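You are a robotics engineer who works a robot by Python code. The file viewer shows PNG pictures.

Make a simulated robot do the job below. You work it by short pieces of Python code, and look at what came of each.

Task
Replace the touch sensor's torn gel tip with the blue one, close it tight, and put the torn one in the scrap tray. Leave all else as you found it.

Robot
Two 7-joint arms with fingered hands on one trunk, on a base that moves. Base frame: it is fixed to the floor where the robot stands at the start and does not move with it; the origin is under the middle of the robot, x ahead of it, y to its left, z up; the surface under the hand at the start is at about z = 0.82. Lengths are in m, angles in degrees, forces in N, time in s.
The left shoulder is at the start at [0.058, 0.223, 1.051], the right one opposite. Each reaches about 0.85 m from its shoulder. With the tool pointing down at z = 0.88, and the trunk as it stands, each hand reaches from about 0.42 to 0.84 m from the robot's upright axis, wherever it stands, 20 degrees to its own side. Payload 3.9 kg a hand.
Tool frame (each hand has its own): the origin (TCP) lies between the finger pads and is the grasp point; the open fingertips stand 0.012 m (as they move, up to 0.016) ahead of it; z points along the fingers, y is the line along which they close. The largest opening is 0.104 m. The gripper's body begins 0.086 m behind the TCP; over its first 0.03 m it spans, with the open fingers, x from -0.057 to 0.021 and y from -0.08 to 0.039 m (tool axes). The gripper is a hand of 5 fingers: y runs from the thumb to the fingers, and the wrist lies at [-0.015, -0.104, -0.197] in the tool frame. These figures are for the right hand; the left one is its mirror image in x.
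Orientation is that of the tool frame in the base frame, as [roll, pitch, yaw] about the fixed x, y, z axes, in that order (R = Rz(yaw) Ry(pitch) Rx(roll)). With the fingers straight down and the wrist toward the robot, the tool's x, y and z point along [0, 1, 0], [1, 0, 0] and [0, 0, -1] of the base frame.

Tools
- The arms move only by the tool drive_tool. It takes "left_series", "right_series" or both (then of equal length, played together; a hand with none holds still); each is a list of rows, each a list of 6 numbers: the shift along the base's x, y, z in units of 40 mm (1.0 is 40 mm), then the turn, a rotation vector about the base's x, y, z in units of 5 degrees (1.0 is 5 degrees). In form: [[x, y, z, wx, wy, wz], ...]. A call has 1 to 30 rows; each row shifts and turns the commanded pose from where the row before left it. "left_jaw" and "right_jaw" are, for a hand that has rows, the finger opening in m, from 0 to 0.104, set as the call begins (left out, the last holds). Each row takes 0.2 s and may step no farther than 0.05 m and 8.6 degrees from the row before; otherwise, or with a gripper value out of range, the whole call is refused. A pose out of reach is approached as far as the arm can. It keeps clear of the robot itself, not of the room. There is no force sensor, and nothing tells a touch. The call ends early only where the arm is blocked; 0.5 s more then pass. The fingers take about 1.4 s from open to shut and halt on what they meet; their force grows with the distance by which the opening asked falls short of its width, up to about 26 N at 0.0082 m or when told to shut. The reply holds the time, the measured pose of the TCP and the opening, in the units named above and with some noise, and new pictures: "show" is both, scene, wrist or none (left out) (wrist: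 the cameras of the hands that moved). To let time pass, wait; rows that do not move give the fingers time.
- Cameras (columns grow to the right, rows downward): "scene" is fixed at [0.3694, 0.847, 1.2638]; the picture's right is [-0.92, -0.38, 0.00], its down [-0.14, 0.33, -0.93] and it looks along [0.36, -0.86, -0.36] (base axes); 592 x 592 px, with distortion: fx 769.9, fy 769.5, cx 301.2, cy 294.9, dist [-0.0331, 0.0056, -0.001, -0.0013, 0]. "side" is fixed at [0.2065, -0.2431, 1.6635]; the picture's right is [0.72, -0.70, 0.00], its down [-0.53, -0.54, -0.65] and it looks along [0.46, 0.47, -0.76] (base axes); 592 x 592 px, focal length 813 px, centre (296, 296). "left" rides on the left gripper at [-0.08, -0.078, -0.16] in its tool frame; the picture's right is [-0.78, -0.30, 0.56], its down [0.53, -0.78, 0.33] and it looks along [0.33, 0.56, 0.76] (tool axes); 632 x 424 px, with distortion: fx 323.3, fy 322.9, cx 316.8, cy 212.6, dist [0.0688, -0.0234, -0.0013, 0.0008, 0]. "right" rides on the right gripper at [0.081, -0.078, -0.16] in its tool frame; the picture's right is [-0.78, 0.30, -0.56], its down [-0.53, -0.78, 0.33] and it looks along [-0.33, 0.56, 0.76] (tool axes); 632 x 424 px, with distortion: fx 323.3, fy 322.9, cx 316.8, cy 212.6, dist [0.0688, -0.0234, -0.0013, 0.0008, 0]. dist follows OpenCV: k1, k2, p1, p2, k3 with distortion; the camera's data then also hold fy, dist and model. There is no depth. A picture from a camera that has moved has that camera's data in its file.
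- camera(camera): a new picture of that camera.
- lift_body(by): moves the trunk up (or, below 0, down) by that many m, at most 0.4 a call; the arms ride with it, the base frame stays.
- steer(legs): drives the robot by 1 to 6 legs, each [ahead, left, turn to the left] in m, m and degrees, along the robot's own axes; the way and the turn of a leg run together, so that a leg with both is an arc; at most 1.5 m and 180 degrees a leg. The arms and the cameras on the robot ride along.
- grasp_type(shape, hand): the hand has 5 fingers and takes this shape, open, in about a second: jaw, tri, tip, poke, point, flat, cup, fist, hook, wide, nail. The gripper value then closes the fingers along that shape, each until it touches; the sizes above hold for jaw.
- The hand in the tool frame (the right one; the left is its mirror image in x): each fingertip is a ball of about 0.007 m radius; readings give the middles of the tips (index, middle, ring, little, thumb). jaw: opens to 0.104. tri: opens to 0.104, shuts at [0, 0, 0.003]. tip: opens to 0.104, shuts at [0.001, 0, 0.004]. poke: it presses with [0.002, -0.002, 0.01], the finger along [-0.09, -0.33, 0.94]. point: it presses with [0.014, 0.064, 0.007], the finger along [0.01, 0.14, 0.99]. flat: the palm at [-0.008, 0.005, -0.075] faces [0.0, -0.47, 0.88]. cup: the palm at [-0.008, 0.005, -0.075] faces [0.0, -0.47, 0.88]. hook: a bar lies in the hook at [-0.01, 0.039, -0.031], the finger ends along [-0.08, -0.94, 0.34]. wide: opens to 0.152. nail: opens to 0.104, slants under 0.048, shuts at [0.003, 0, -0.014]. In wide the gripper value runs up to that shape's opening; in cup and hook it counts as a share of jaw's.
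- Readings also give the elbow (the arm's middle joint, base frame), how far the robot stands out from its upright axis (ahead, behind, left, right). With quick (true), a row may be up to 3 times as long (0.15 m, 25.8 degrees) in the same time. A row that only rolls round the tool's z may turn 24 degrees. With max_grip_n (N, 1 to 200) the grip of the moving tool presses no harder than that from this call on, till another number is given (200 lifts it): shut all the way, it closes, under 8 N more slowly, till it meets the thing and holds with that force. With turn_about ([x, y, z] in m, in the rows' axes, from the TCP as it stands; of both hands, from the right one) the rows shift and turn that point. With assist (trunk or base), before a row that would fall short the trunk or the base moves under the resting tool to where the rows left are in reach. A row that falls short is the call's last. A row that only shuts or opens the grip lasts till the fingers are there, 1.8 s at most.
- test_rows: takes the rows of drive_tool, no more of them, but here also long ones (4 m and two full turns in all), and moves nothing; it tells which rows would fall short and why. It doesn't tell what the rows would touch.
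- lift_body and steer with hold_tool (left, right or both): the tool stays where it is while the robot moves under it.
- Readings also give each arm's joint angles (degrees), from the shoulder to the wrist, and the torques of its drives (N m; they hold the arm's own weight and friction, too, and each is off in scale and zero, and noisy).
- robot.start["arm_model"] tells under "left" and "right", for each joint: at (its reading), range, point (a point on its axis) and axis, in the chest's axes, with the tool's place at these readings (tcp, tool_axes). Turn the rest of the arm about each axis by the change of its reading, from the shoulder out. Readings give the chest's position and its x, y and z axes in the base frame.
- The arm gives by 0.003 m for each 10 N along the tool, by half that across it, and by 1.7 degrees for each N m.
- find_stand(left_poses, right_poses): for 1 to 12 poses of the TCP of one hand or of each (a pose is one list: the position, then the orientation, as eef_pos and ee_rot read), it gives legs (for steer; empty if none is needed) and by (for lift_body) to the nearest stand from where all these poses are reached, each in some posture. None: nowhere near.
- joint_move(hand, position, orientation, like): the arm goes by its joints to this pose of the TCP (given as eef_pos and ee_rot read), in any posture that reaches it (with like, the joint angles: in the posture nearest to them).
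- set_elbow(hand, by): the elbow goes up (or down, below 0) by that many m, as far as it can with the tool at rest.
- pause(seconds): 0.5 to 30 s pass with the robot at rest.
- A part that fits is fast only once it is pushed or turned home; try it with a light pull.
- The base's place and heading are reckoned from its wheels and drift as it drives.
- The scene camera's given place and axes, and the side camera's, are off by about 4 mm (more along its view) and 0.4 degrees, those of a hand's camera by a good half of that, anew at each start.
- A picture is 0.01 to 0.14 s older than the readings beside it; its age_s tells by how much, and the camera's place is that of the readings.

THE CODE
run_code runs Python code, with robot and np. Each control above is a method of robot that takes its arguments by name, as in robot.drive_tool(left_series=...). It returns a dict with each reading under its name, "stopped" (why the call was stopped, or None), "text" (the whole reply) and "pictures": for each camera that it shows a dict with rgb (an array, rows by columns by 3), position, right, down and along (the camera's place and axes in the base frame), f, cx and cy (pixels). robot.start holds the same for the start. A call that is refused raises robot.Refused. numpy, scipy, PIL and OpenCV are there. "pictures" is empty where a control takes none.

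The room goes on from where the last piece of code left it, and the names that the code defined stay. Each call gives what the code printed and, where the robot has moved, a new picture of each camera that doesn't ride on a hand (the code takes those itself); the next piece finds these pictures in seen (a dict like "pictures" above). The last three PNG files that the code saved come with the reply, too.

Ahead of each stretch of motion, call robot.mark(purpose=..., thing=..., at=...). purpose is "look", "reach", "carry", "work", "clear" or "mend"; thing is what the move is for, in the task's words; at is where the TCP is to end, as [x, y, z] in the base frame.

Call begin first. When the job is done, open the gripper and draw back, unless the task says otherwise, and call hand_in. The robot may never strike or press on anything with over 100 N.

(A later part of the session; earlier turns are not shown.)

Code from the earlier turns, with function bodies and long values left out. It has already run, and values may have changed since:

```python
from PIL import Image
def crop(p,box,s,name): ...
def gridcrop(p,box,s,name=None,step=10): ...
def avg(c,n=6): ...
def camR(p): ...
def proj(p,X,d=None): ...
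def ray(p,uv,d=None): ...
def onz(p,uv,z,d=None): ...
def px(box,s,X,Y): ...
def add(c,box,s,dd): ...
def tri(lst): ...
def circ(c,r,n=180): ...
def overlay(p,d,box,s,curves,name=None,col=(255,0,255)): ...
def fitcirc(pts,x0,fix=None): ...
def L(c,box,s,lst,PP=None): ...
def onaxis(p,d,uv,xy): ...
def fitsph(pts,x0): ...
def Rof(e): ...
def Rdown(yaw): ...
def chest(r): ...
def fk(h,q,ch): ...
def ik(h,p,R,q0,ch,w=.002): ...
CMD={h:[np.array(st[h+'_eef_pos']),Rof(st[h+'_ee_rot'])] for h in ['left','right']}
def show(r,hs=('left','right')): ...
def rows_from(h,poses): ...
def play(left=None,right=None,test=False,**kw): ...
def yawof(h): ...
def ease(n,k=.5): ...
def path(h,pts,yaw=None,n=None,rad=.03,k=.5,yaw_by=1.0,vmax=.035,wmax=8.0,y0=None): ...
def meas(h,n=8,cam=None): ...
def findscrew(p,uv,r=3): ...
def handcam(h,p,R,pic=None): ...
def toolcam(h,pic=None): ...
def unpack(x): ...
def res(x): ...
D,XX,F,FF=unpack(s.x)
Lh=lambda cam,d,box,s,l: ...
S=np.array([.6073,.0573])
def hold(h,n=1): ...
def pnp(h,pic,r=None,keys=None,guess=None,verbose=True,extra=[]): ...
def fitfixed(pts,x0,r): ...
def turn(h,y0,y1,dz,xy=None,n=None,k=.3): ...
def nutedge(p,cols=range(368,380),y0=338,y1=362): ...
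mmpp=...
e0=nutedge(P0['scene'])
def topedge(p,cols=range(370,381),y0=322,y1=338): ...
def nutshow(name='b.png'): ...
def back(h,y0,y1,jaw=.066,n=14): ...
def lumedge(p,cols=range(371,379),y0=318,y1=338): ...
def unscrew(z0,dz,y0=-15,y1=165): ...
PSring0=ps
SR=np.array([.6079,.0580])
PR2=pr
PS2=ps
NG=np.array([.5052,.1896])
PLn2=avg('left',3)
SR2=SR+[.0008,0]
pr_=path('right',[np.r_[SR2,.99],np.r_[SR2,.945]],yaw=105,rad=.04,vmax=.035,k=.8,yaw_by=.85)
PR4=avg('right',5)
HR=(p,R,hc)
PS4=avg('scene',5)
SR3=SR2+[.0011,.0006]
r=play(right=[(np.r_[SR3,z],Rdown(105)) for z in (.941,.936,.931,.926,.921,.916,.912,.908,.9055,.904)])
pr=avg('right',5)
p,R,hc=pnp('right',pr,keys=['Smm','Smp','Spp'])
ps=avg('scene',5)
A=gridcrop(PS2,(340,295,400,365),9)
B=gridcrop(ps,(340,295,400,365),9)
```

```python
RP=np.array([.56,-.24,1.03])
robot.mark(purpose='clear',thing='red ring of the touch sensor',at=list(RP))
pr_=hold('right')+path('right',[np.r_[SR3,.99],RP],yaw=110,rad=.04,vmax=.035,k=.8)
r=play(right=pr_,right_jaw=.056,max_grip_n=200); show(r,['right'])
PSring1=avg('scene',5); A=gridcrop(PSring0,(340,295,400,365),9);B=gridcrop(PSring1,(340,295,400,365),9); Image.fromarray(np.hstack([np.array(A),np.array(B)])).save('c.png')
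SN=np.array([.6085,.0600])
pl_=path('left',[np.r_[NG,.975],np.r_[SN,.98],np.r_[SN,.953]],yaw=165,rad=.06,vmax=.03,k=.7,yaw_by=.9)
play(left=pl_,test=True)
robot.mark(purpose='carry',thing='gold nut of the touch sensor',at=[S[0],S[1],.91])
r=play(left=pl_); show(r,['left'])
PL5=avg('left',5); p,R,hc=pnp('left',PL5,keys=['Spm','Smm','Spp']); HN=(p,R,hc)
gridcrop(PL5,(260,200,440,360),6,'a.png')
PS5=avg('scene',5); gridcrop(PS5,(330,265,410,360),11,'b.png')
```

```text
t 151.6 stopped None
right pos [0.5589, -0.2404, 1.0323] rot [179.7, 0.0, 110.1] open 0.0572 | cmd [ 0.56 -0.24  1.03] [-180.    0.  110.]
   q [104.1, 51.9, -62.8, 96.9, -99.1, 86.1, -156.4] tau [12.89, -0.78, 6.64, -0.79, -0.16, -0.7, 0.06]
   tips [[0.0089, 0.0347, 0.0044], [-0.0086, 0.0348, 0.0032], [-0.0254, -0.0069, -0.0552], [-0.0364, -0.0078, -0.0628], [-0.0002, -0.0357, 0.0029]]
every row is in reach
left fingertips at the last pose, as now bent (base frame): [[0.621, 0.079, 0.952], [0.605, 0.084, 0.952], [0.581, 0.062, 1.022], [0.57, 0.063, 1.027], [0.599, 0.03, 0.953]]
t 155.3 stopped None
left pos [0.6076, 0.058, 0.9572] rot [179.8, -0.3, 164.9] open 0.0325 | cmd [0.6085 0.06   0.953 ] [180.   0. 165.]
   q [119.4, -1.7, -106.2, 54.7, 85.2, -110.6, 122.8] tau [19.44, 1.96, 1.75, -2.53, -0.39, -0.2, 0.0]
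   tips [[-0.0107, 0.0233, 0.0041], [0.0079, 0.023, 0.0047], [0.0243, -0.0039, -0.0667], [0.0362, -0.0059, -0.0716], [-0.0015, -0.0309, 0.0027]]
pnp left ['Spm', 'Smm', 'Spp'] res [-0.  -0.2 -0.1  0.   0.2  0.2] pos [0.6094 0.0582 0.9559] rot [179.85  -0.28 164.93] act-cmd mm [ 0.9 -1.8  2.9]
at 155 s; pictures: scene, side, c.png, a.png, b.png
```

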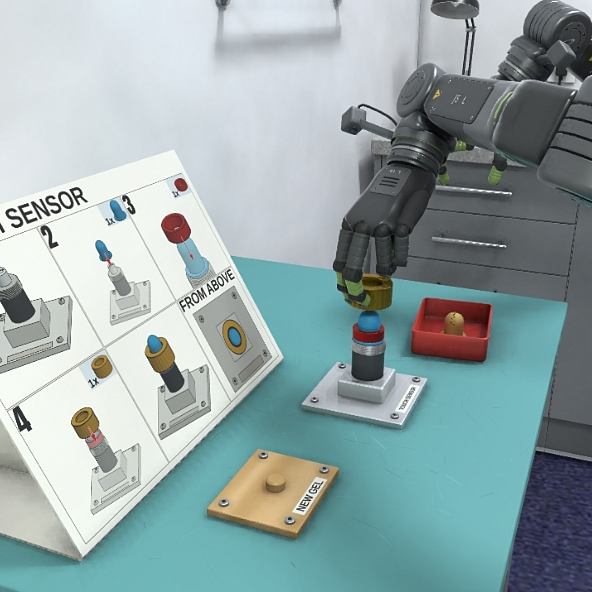

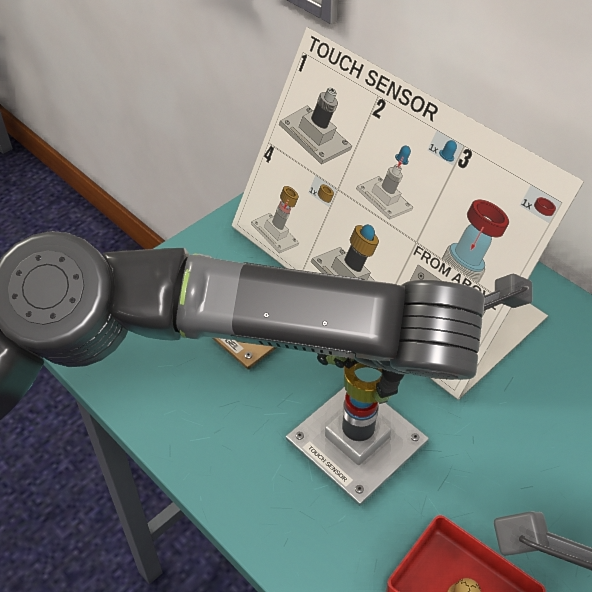

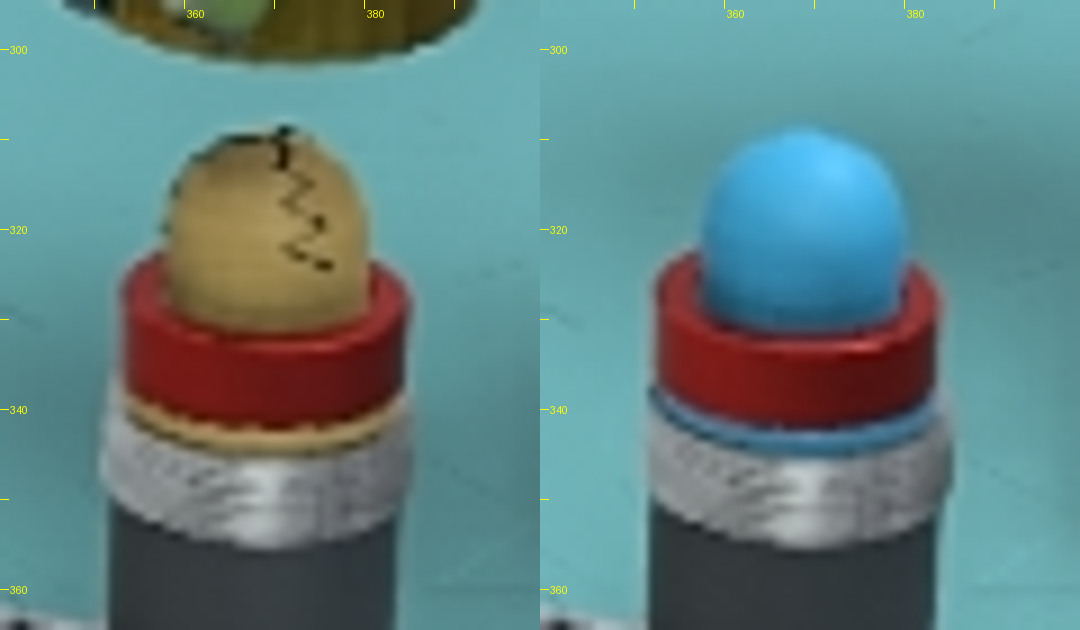

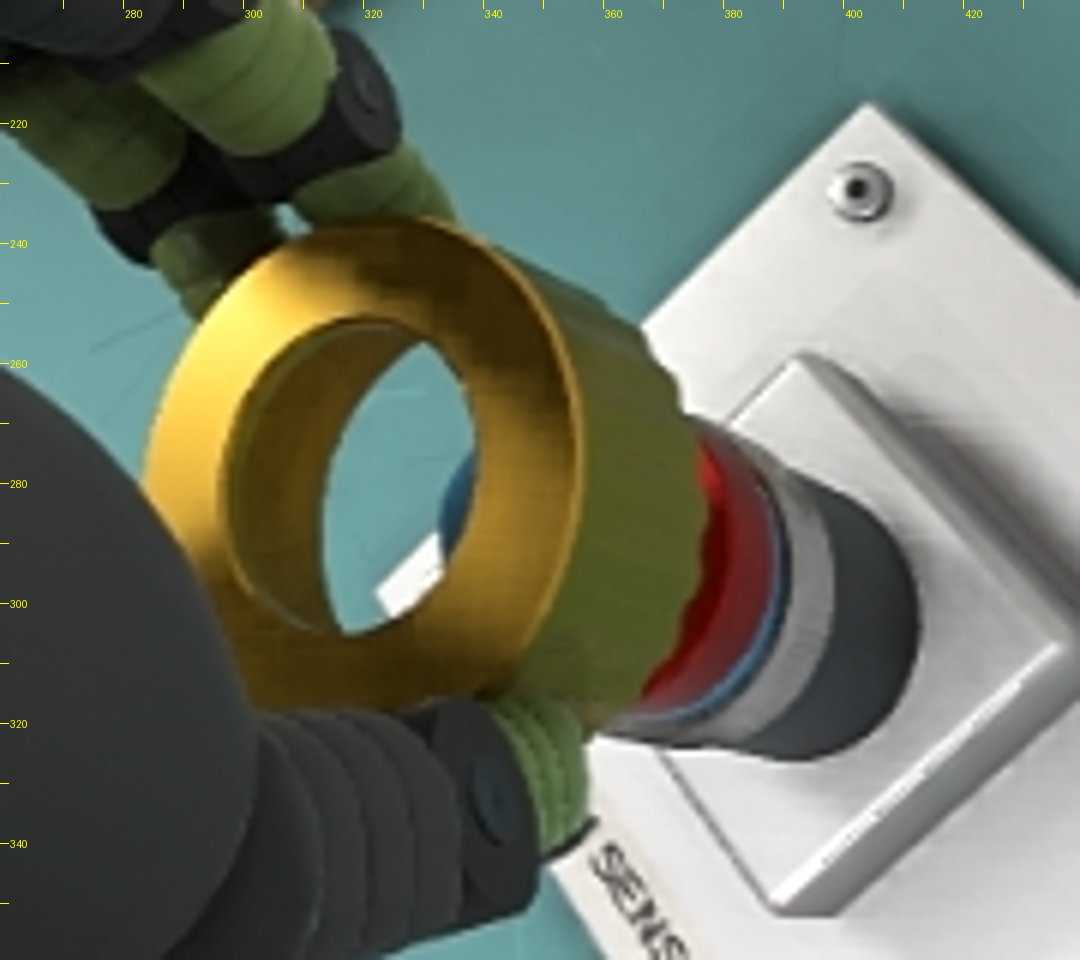

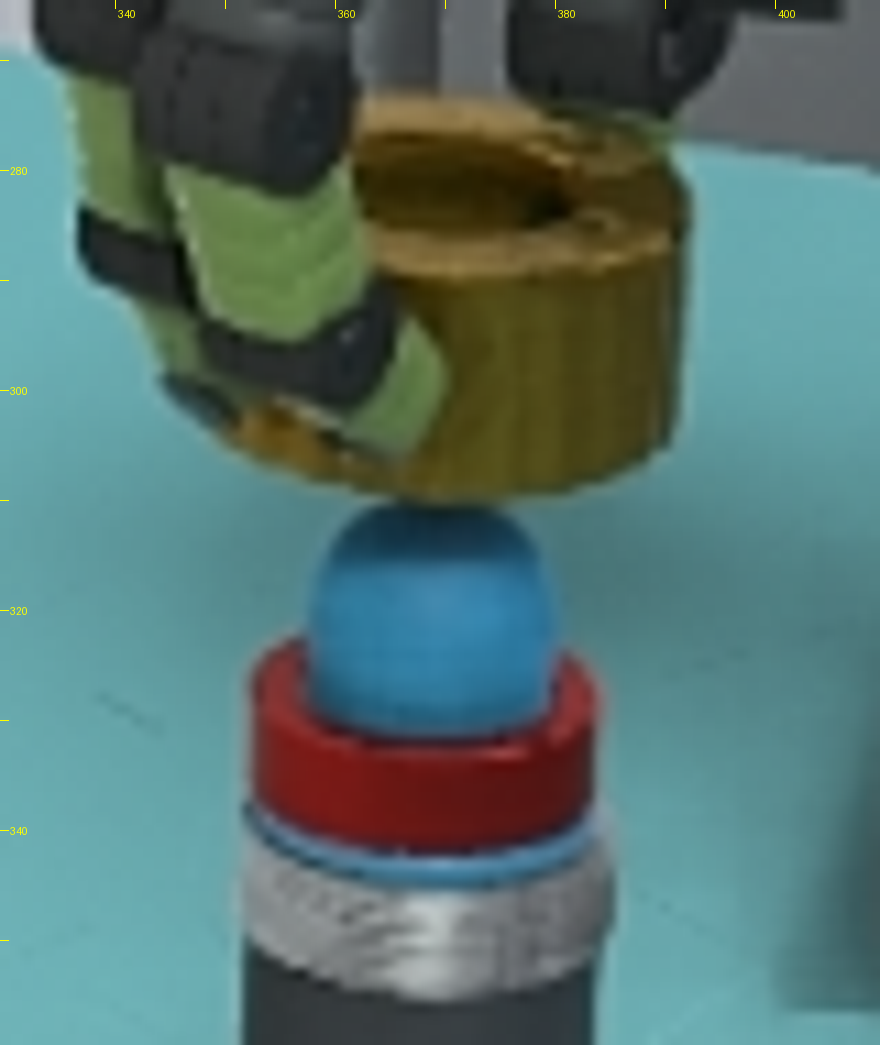

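```python
p,R,hc=HN
PD5=avg('side',5); gridcrop(PD5,(325,355,405,445),11,'c.png')
top=Lh(hc,D['left'],(260,200),6,[(142,480),(190,335),(280,242),(400,214),(500,250),(565,345),(586,470),(560,600),(510,675)])+Lh(PS5,D['scene'],(330,265),11,[(692,210),(450,94),(480,278),(620,268)])
c,e=fitcirc(top,[.607,.057,.964,.025]); print('top',c,e,R.inv().apply(c[:3]-p))
hole=Lh(hc,D['left'],(260,200),6,[(220,490),(260,375),(365,317),(450,360),(479,460),(440,580),(350,634),(260,600)])+Lh(PS5,D['scene'],(330,265),11,[(450,130),(460,235)])
c,e=fitcirc(hole,[.607,.057,.964,.0145]); print('hole',c,e,R.inv().apply(c[:3]-p))
bot=Lh(hc,D['left'],(260,200),6,[(640,325),(682,400),(707,500),(698,595),(678,645),(640,700)])+Lh(PS5,D['scene'],(330,265),11,[(450,504),(300,482),(600,486),(678,430)])
c,e=fitcirc(bot,[.607,.057,.94,.025]); print('bottom',c,e,R.inv().apply(c[:3]-p))
ov=[circ(np.r_[S,.964],.025),circ(np.r_[S,.940],.025),circ(np.r_[S,.8495],.0189)]
overlay(hc,D['left'],(260,200,440,360),6,ov,'a.png'); overlay(PS5,D['scene'],(330,265,410,360),11,ov,'b.png'); overlay(PD5,D['side'],(325,355,405,445),11,ov,'c.png')
```

```text
top [0.6089 0.0536 0.9636 0.0263] [-1.82 -0.71  0.11  0.06  0.3  -0.3  -0.62 -0.58 -1.11 -0.76  2.47  0.71  2.25] [-0.0007 -0.0046 -0.0077]
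hole [0.6101 0.054  0.9641 0.015 ] [-0.31 -0.23 -0.18 -0.2  -0.4  -0.09 -0.25 -0.5   1.09  1.06] [-0.0017 -0.0039 -0.0082]
bottom [0.6094 0.0544 0.9391 0.026 ] [ 0.49 -0.29 -0.05  0.18  0.08 -0.17  0.3  -0.6   0.32 -0.26] [-0.0011 -0.0038  0.0168]
at 155 s; pictures: a.png, b.png, c.png
```

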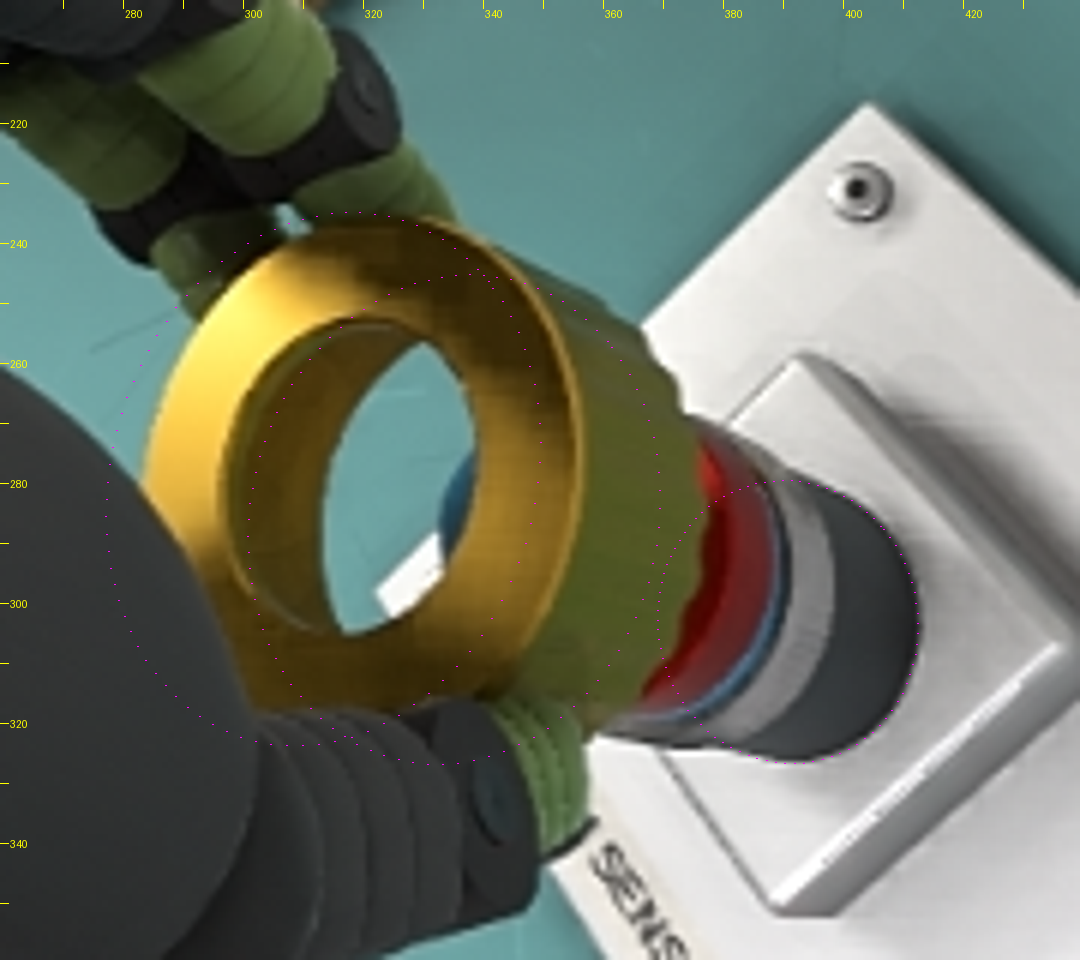

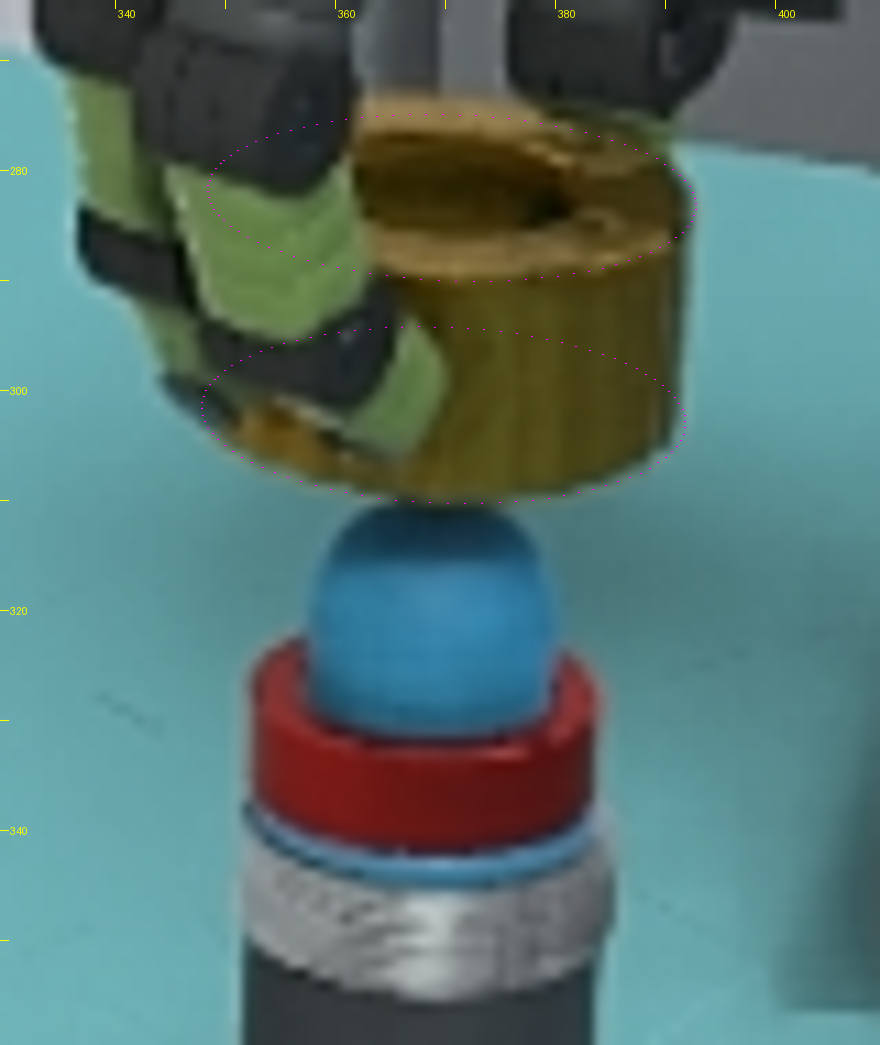

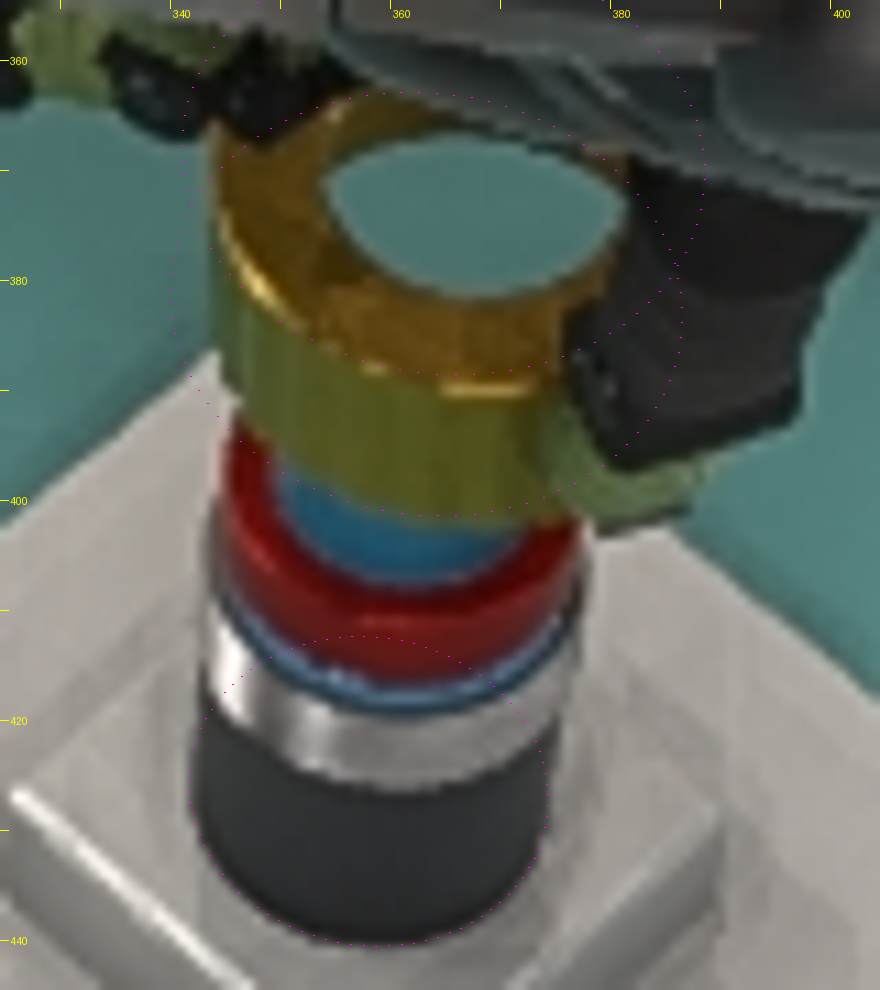

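```python
SN2=SN+[-.0020,.0030]
robot.mark(purpose='carry',thing='gold nut of the touch sensor',at=[S[0],S[1],.908])
r=play(left=[(np.r_[SN2,z],Rdown(165)) for z in (.949,.943,.937,.931,.926,.921,.916,.912,.908,.905,.903)]); show(r,['left'])
pl=avg('left',5); p,R,hc=pnp('left',pl,keys=['Spm','Smm','Spp'])
overlay(hc,D['left'],(260,200,440,360),6,[circ(np.r_[S,.9165],.025),circ(np.r_[S,.8915],.025),circ(np.r_[S,.8495],.0189)],'a.png')
ps=nutshow(); print('rise mm',np.median((e0-nutedge(ps))*mmpp))
```

```text
t 157.9 stopped None
left pos [0.6056, 0.061, 0.9087] rot [179.7, -0.2, 164.8] open 0.0325 | cmd [0.6065 0.063  0.903 ] [180.   0. 165.]
   q [115.0, 0.2, -106.7, 59.4, 82.8, -107.9, 127.4] tau [15.02, 1.72, 0.87, -1.61, 0.33, -0.45, -0.09]
   tips [[-0.0107, 0.0233, 0.0041], [0.01, 0.0226, 0.0025], [0.0243, -0.0039, -0.0667], [0.0362, -0.0059, -0.0716], [-0.0017, -0.0307, 0.0025]]
pnp left ['Spm', 'Smm', 'Spp'] res [ 0.2 -0.3 -0.2 -0.   0.   0.7] pos [0.6073 0.0617 0.9081] rot [179.79  -0.24 164.86] act-cmd mm [ 0.8 -1.3  5.1]
rise mm 4.274697528259173
at 158 s; pictures: scene, side, a.png, b.png
```

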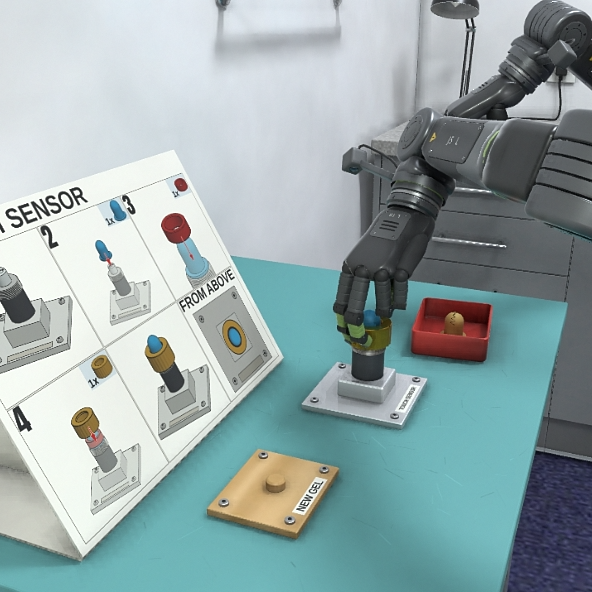

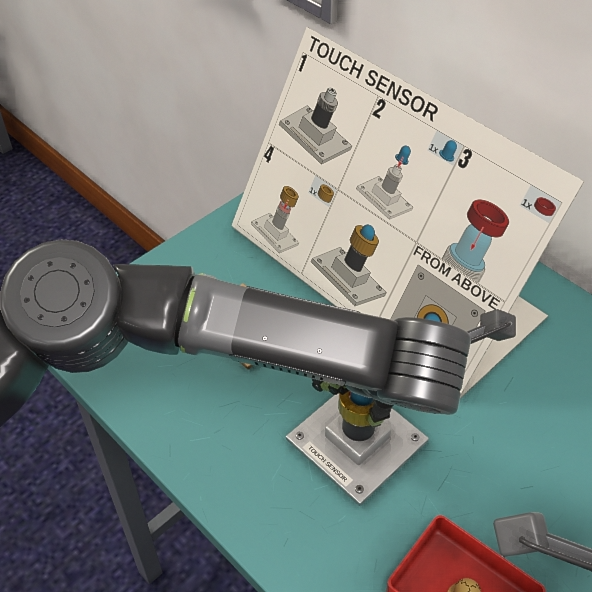

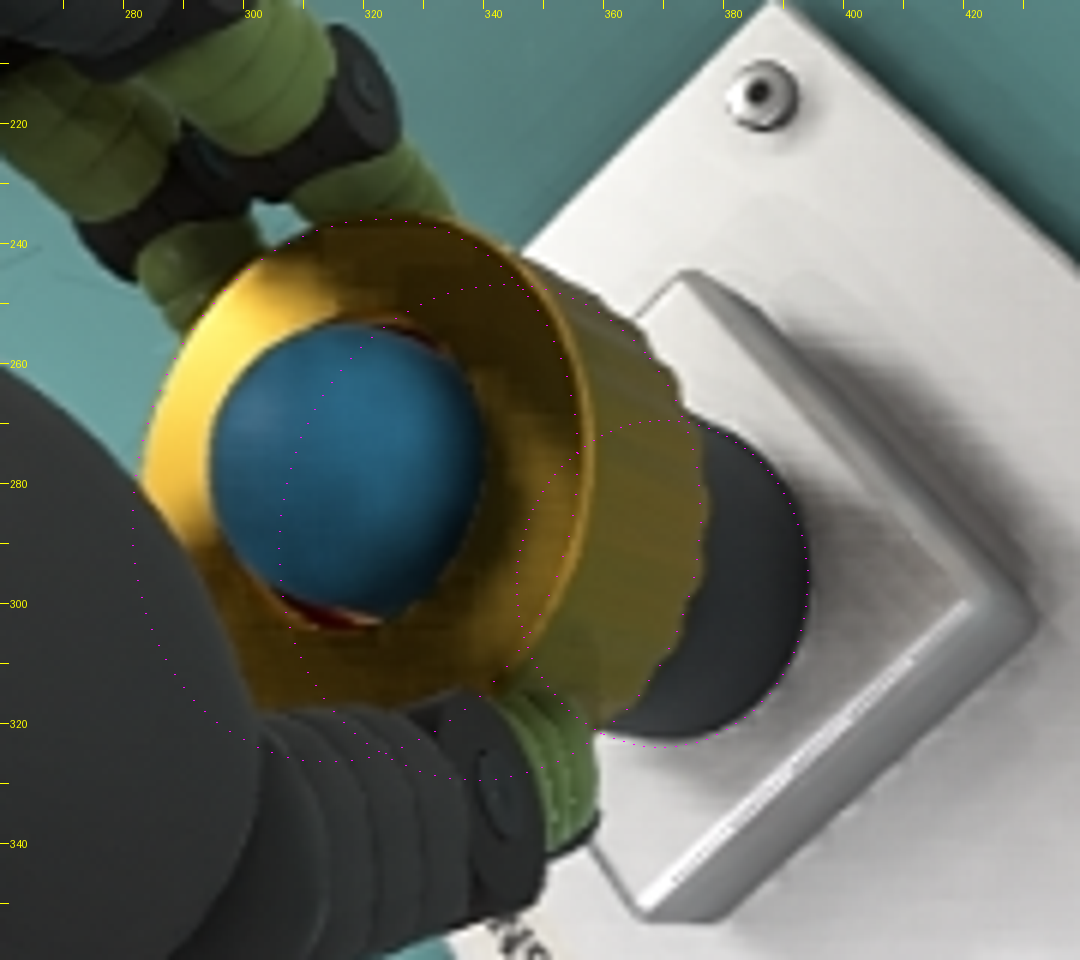

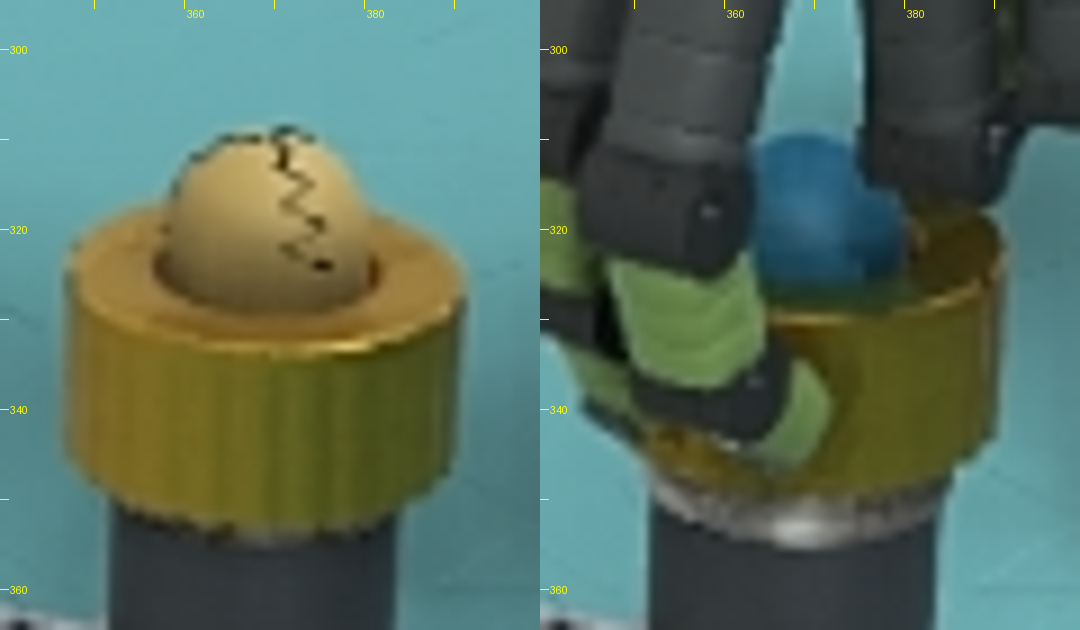

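```python
off=np.array([-.0012,-.0040,0])
A0=CMD['left'][0]+Rdown(165).apply(off); A1=np.array([.6088,.0577,A0[2]-.0005]); print(A0)
ps=[]
for u in ease(25,.3):
    Q=Rdown(165-180*u); ps.append((A0+(A1-A0)*u-Q.apply(off),Q))
play(left=ps,test=True)
robot.mark(purpose='work',thing='gold nut of the touch sensor',at=list(ps[-1][0]))
r=play(left=ps); show(r,['left'])
pl=avg('left',5); p,R,hc=pnp('left',pl,keys=['Smp','Smm','Spp'])
overlay(hc,D['left'],(260,200,440,360),6,[circ(np.r_[S,.9116],.025),circ(np.r_[S,.8865],.025),circ(np.r_[S,.8495],.0189)],'a.png')
ps=nutshow(); print('rise mm',np.median((e0-nutedge(ps))*mmpp))
```

```text
[0.6066 0.0588 0.903 ]
every row is in reach
left fingertips at the last pose, as now bent (base frame): [[0.591, 0.034, 0.902], [0.611, 0.029, 0.903], [0.632, 0.051, 0.972], [0.643, 0.05, 0.977], [0.613, 0.084, 0.903]]
t 163.4 stopped None
left pos [0.6067, 0.0546, 0.9073] rot [179.7, -0.1, -14.8] open 0.0331 | cmd [0.6089 0.0535 0.9025] [180.   0. -15.]
   q [101.7, 15.2, -81.4, 46.4, 120.8, -86.6, -72.4] tau [17.64, 0.64, 2.18, 0.62, 0.55, 1.11, -0.16]
   tips [[-0.0077, 0.0228, 0.0045], [0.0089, 0.0219, 0.0031], [0.0243, -0.0039, -0.0667], [0.0362, -0.0059, -0.0716], [-0.0008, -0.0315, 0.0027]]
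pnp left ['Smp', 'Smm', 'Spp'] res [ 0.1  0.1 -0.1 -0.  -0.1 -0.1] pos [0.6075 0.0542 0.9078] rot [179.68  -0.14 -14.93] act-cmd mm [-1.4  0.6  5.3]
rise mm 3.785818822047963
at 163 s; pictures: scene, side, a.png, b.png
```

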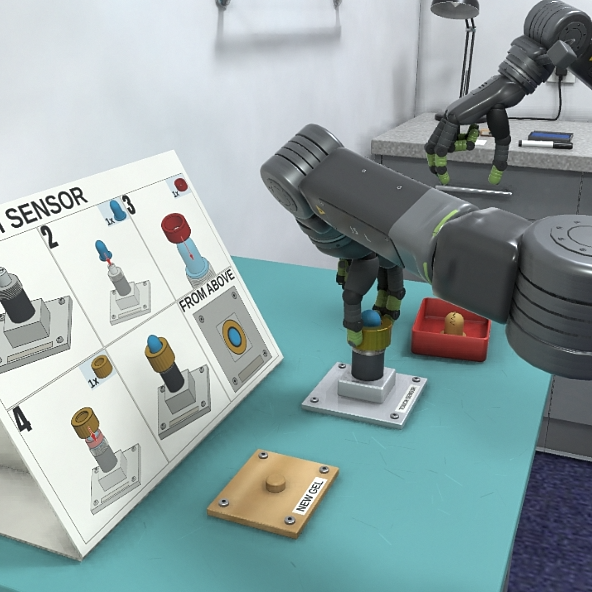

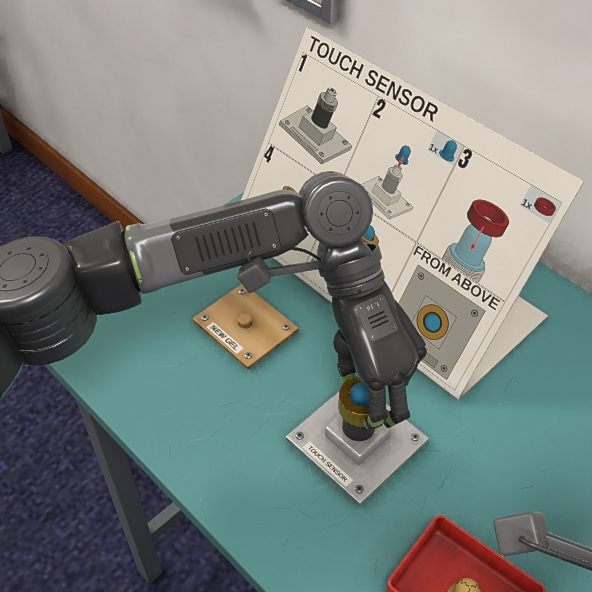

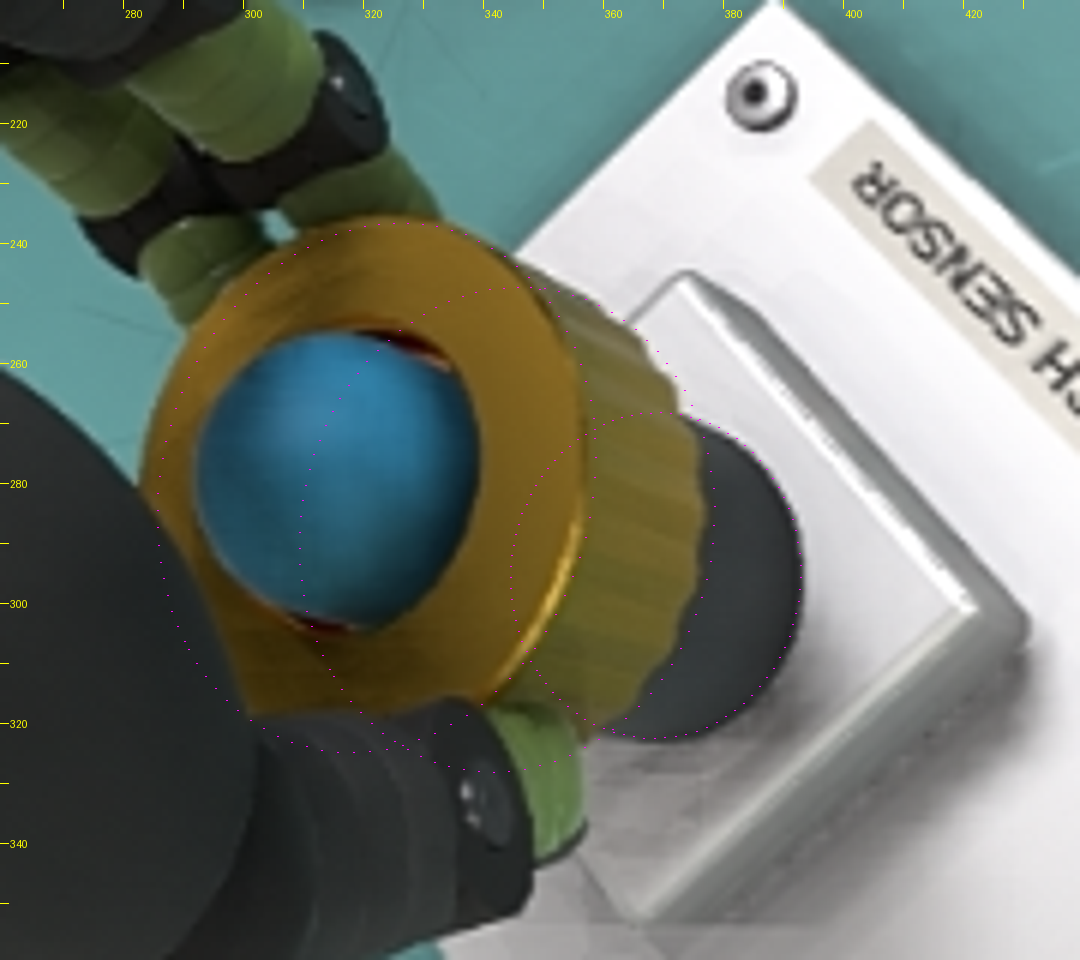

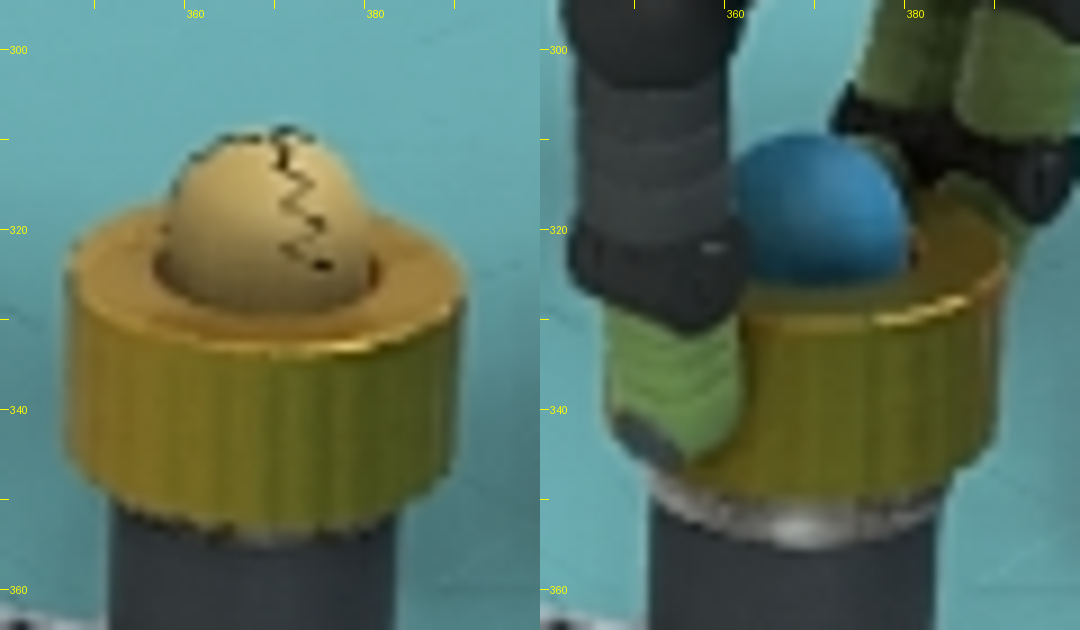

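```python
def screw(z0,dz=-.0015,y0=165,y1=-15,xy=(.6078,.0578),tag='a.png'):
    h='left'; p=np.r_[xy,z0]; yy=yawof(h)
    ps=hold(h)+[(p,CMD[h][1])]+[(p,Rdown(yy+(y0-yy)*u)) for u in ease(int(np.ceil(abs(y0-yy)/13)),.6)]
    r=play(left=ps,left_jaw=.066); 
    if r['stopped']: return r
    r=play(left=hold('left')+turn('left',y0,y1,dz,xy=(.6085,.0575)),left_jaw=0.); print(r['time'],r['left_ee_rot'],r['left_joint angles'],r['left_joint torques'],r['left_opening'],r['left_fingertips'])
    pl=avg('left',3); p,R,hc=pnp('left',pl,keys=['Smp','Smm','Spp'])
    gridcrop(pl,(260,200,440,360),5,tag)
    ps=nutshow(); print('rise mm',np.median((e0-nutedge(ps))*mmpp))
    return r
robot.mark(purpose='work',thing='gold nut of the touch sensor',at=[S[0],S[1],.906])
r=screw(.904)
if not r['stopped']: r=screw(.9033,tag='c.png')
```

```text
174.8 [179.6, 0.0, -14.7] [101.4, 15.9, -81.5, 47.0, 120.9, -86.5, -72.6] [18.55, -1.17, 2.83, 1.39, 1.33, 0.65, -0.02] 0.0387 [[-0.0085, 0.0289, 0.0038], [0.0088, 0.028, 0.004], [0.0265, -0.0041, -0.0646], [0.0371, -0.0047, -0.07], [-0.0005, -0.0298, 0.0021]]
pnp left ['Smp', 'Smm', 'Spp'] res [ 0.1  0.3 -0.1 -0.1  0.  -0.3] pos [0.6074 0.0573 0.9052] rot [179.51   0.   -14.96] act-cmd mm [-1.1 -0.2  2.7]
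rise mm 2.976944720025541
186.2 [179.4, -0.4, -14.9] [101.2, 16.6, -81.8, 48.5, 121.0, -85.5, -72.5] [19.06, -0.55, 3.37, 1.46, 1.59, -0.18, 0.12] 0.0375 [[-0.0091, 0.0268, 0.0043], [0.0086, 0.0274, 0.0041], [0.0251, -0.005, -0.0654], [0.0369, -0.0053, -0.0707], [0.0023, -0.0292, 0.0035]]
pnp left ['Smp', 'Smm', 'Spp'] res [-0.3 -0.1  0.2 -0.   0.1  0.2] pos [0.607  0.0576 0.9045] rot [179.44  -0.38 -14.81] act-cmd mm [-1.5  0.1  2.7]
rise mm 2.0622327628725445
at 186 s; pictures: scene, side, a.png, c.png, b.png
```

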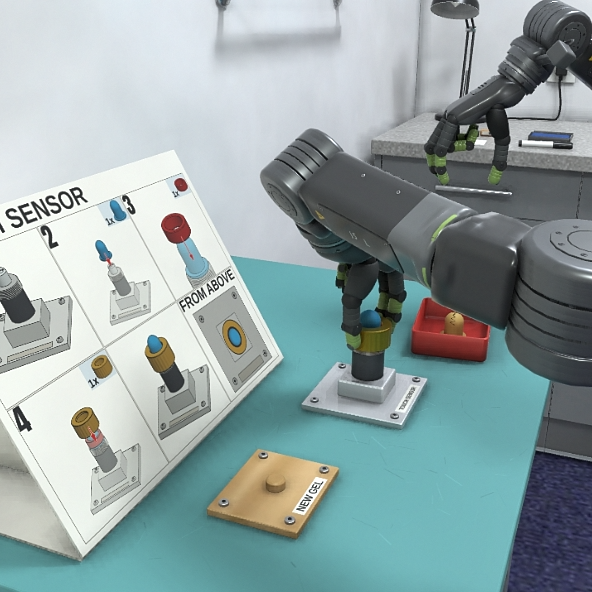

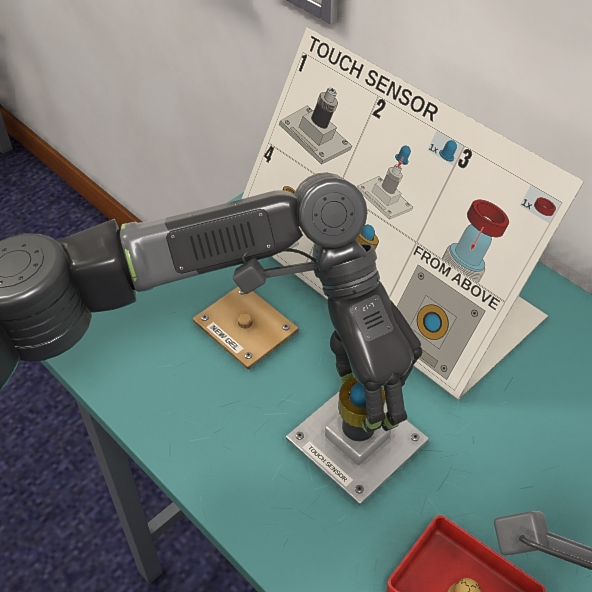

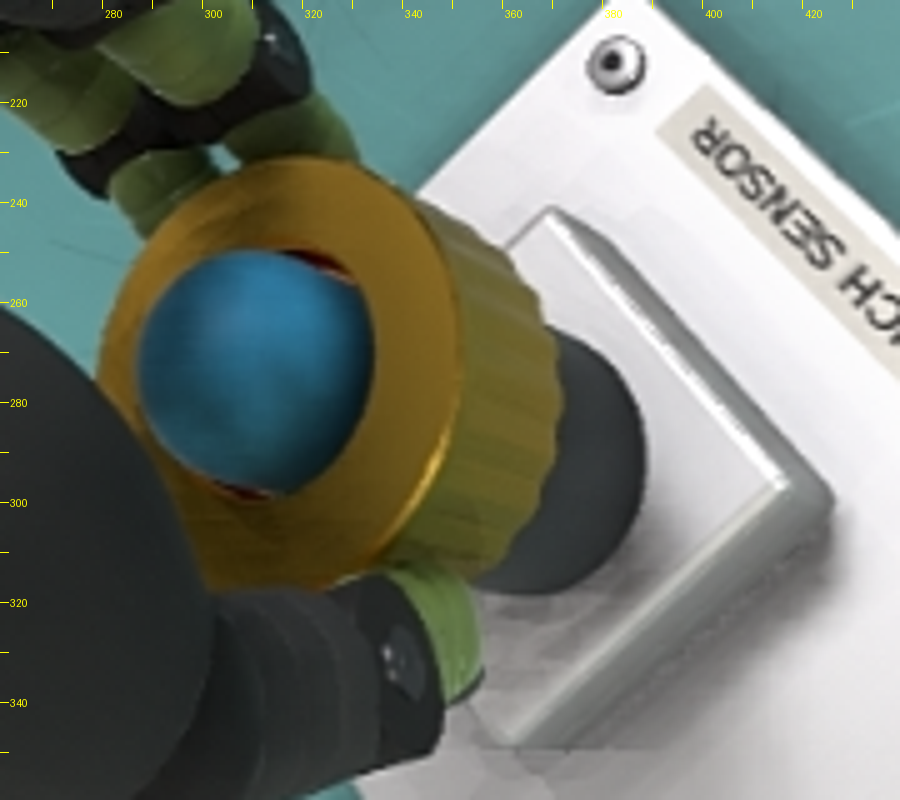

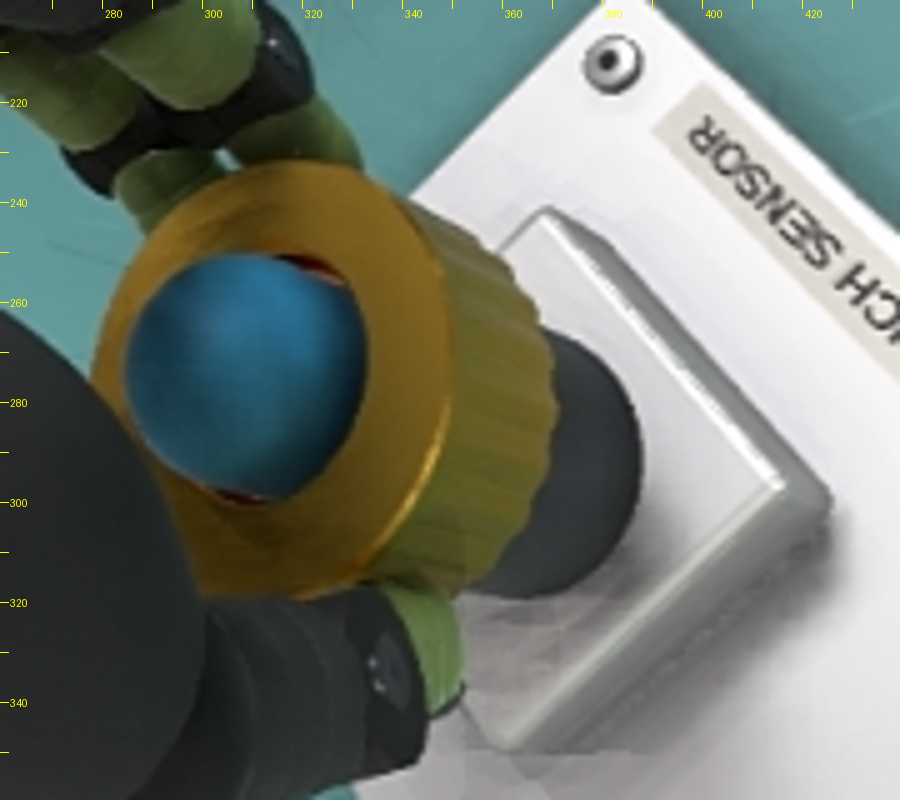

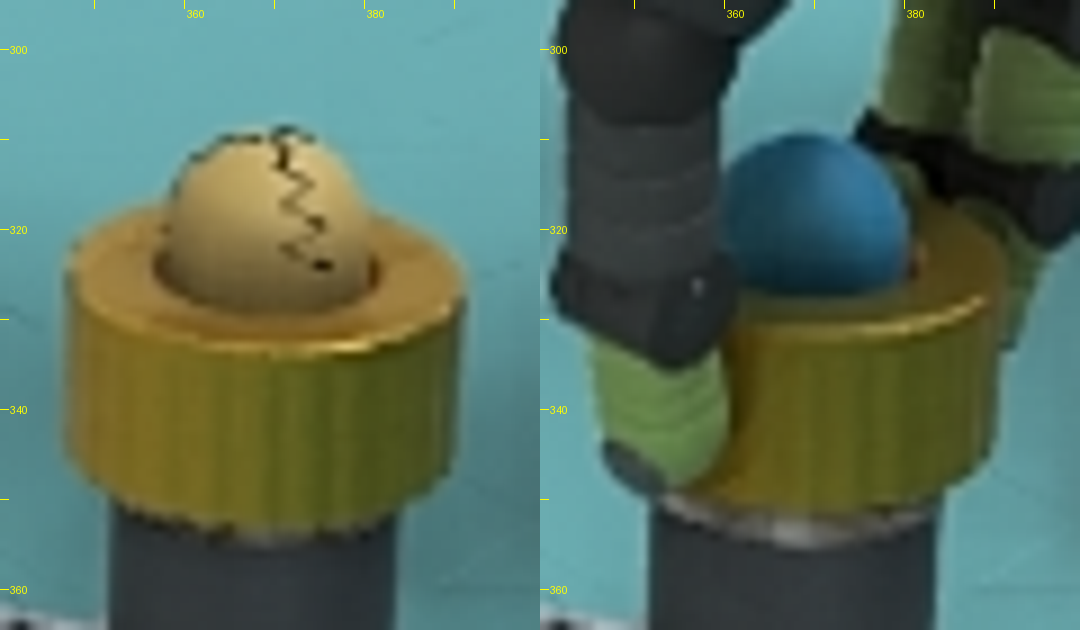

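```python
robot.mark(purpose='work',thing='gold nut of the touch sensor',at=[S[0],S[1],.904])
r=screw(.9026)
if not r['stopped']: r=screw(.902,tag='c.png')
```

```text
197.5 [179.7, -0.3, -14.7] [102.4, 16.7, -83.7, 48.5, 122.6, -84.9, -72.5] [18.25, 0.14, 2.43, 1.23, 1.4, -0.92, 0.19] 0.0381 [[-0.0075, 0.0278, 0.0034], [0.0087, 0.0279, 0.0043], [0.0244, -0.0048, -0.0649], [0.0366, -0.0053, -0.0705], [0.0005, -0.0302, 0.0033]]
pnp left ['Smp', 'Smm', 'Spp'] res [-0.3 -0.3  0.5  0.   0.   0.5] pos [0.6084 0.0566 0.9029] rot [179.85  -0.29 -14.58] act-cmd mm [-0.1 -0.9  1.8]
rise mm 1.4467948377700415
208.9 [179.8, -0.5, -14.9] [101.8, 16.6, -83.0, 48.3, 121.9, -85.3, -72.7] [17.93, -0.61, 2.6, 1.61, 1.59, -0.85, 0.21] 0.0387 [[-0.0078, 0.0293, 0.0042], [0.009, 0.0277, 0.0043], [0.0253, -0.0044, -0.066], [0.0374, -0.0054, -0.0696], [-0.0006, -0.0294, 0.004]]
pnp left ['Smp', 'Smm', 'Spp'] res [ 0.2  0.6 -0.4 -0.  -0.  -0.4] pos [0.6078 0.0582 0.9023] rot [179.68  -0.53 -15.14] act-cmd mm [-0.7  0.7  1.8]
rise mm 0.5683829482614846
at 209 s; pictures: scene, side, a.png, c.png, b.png
```

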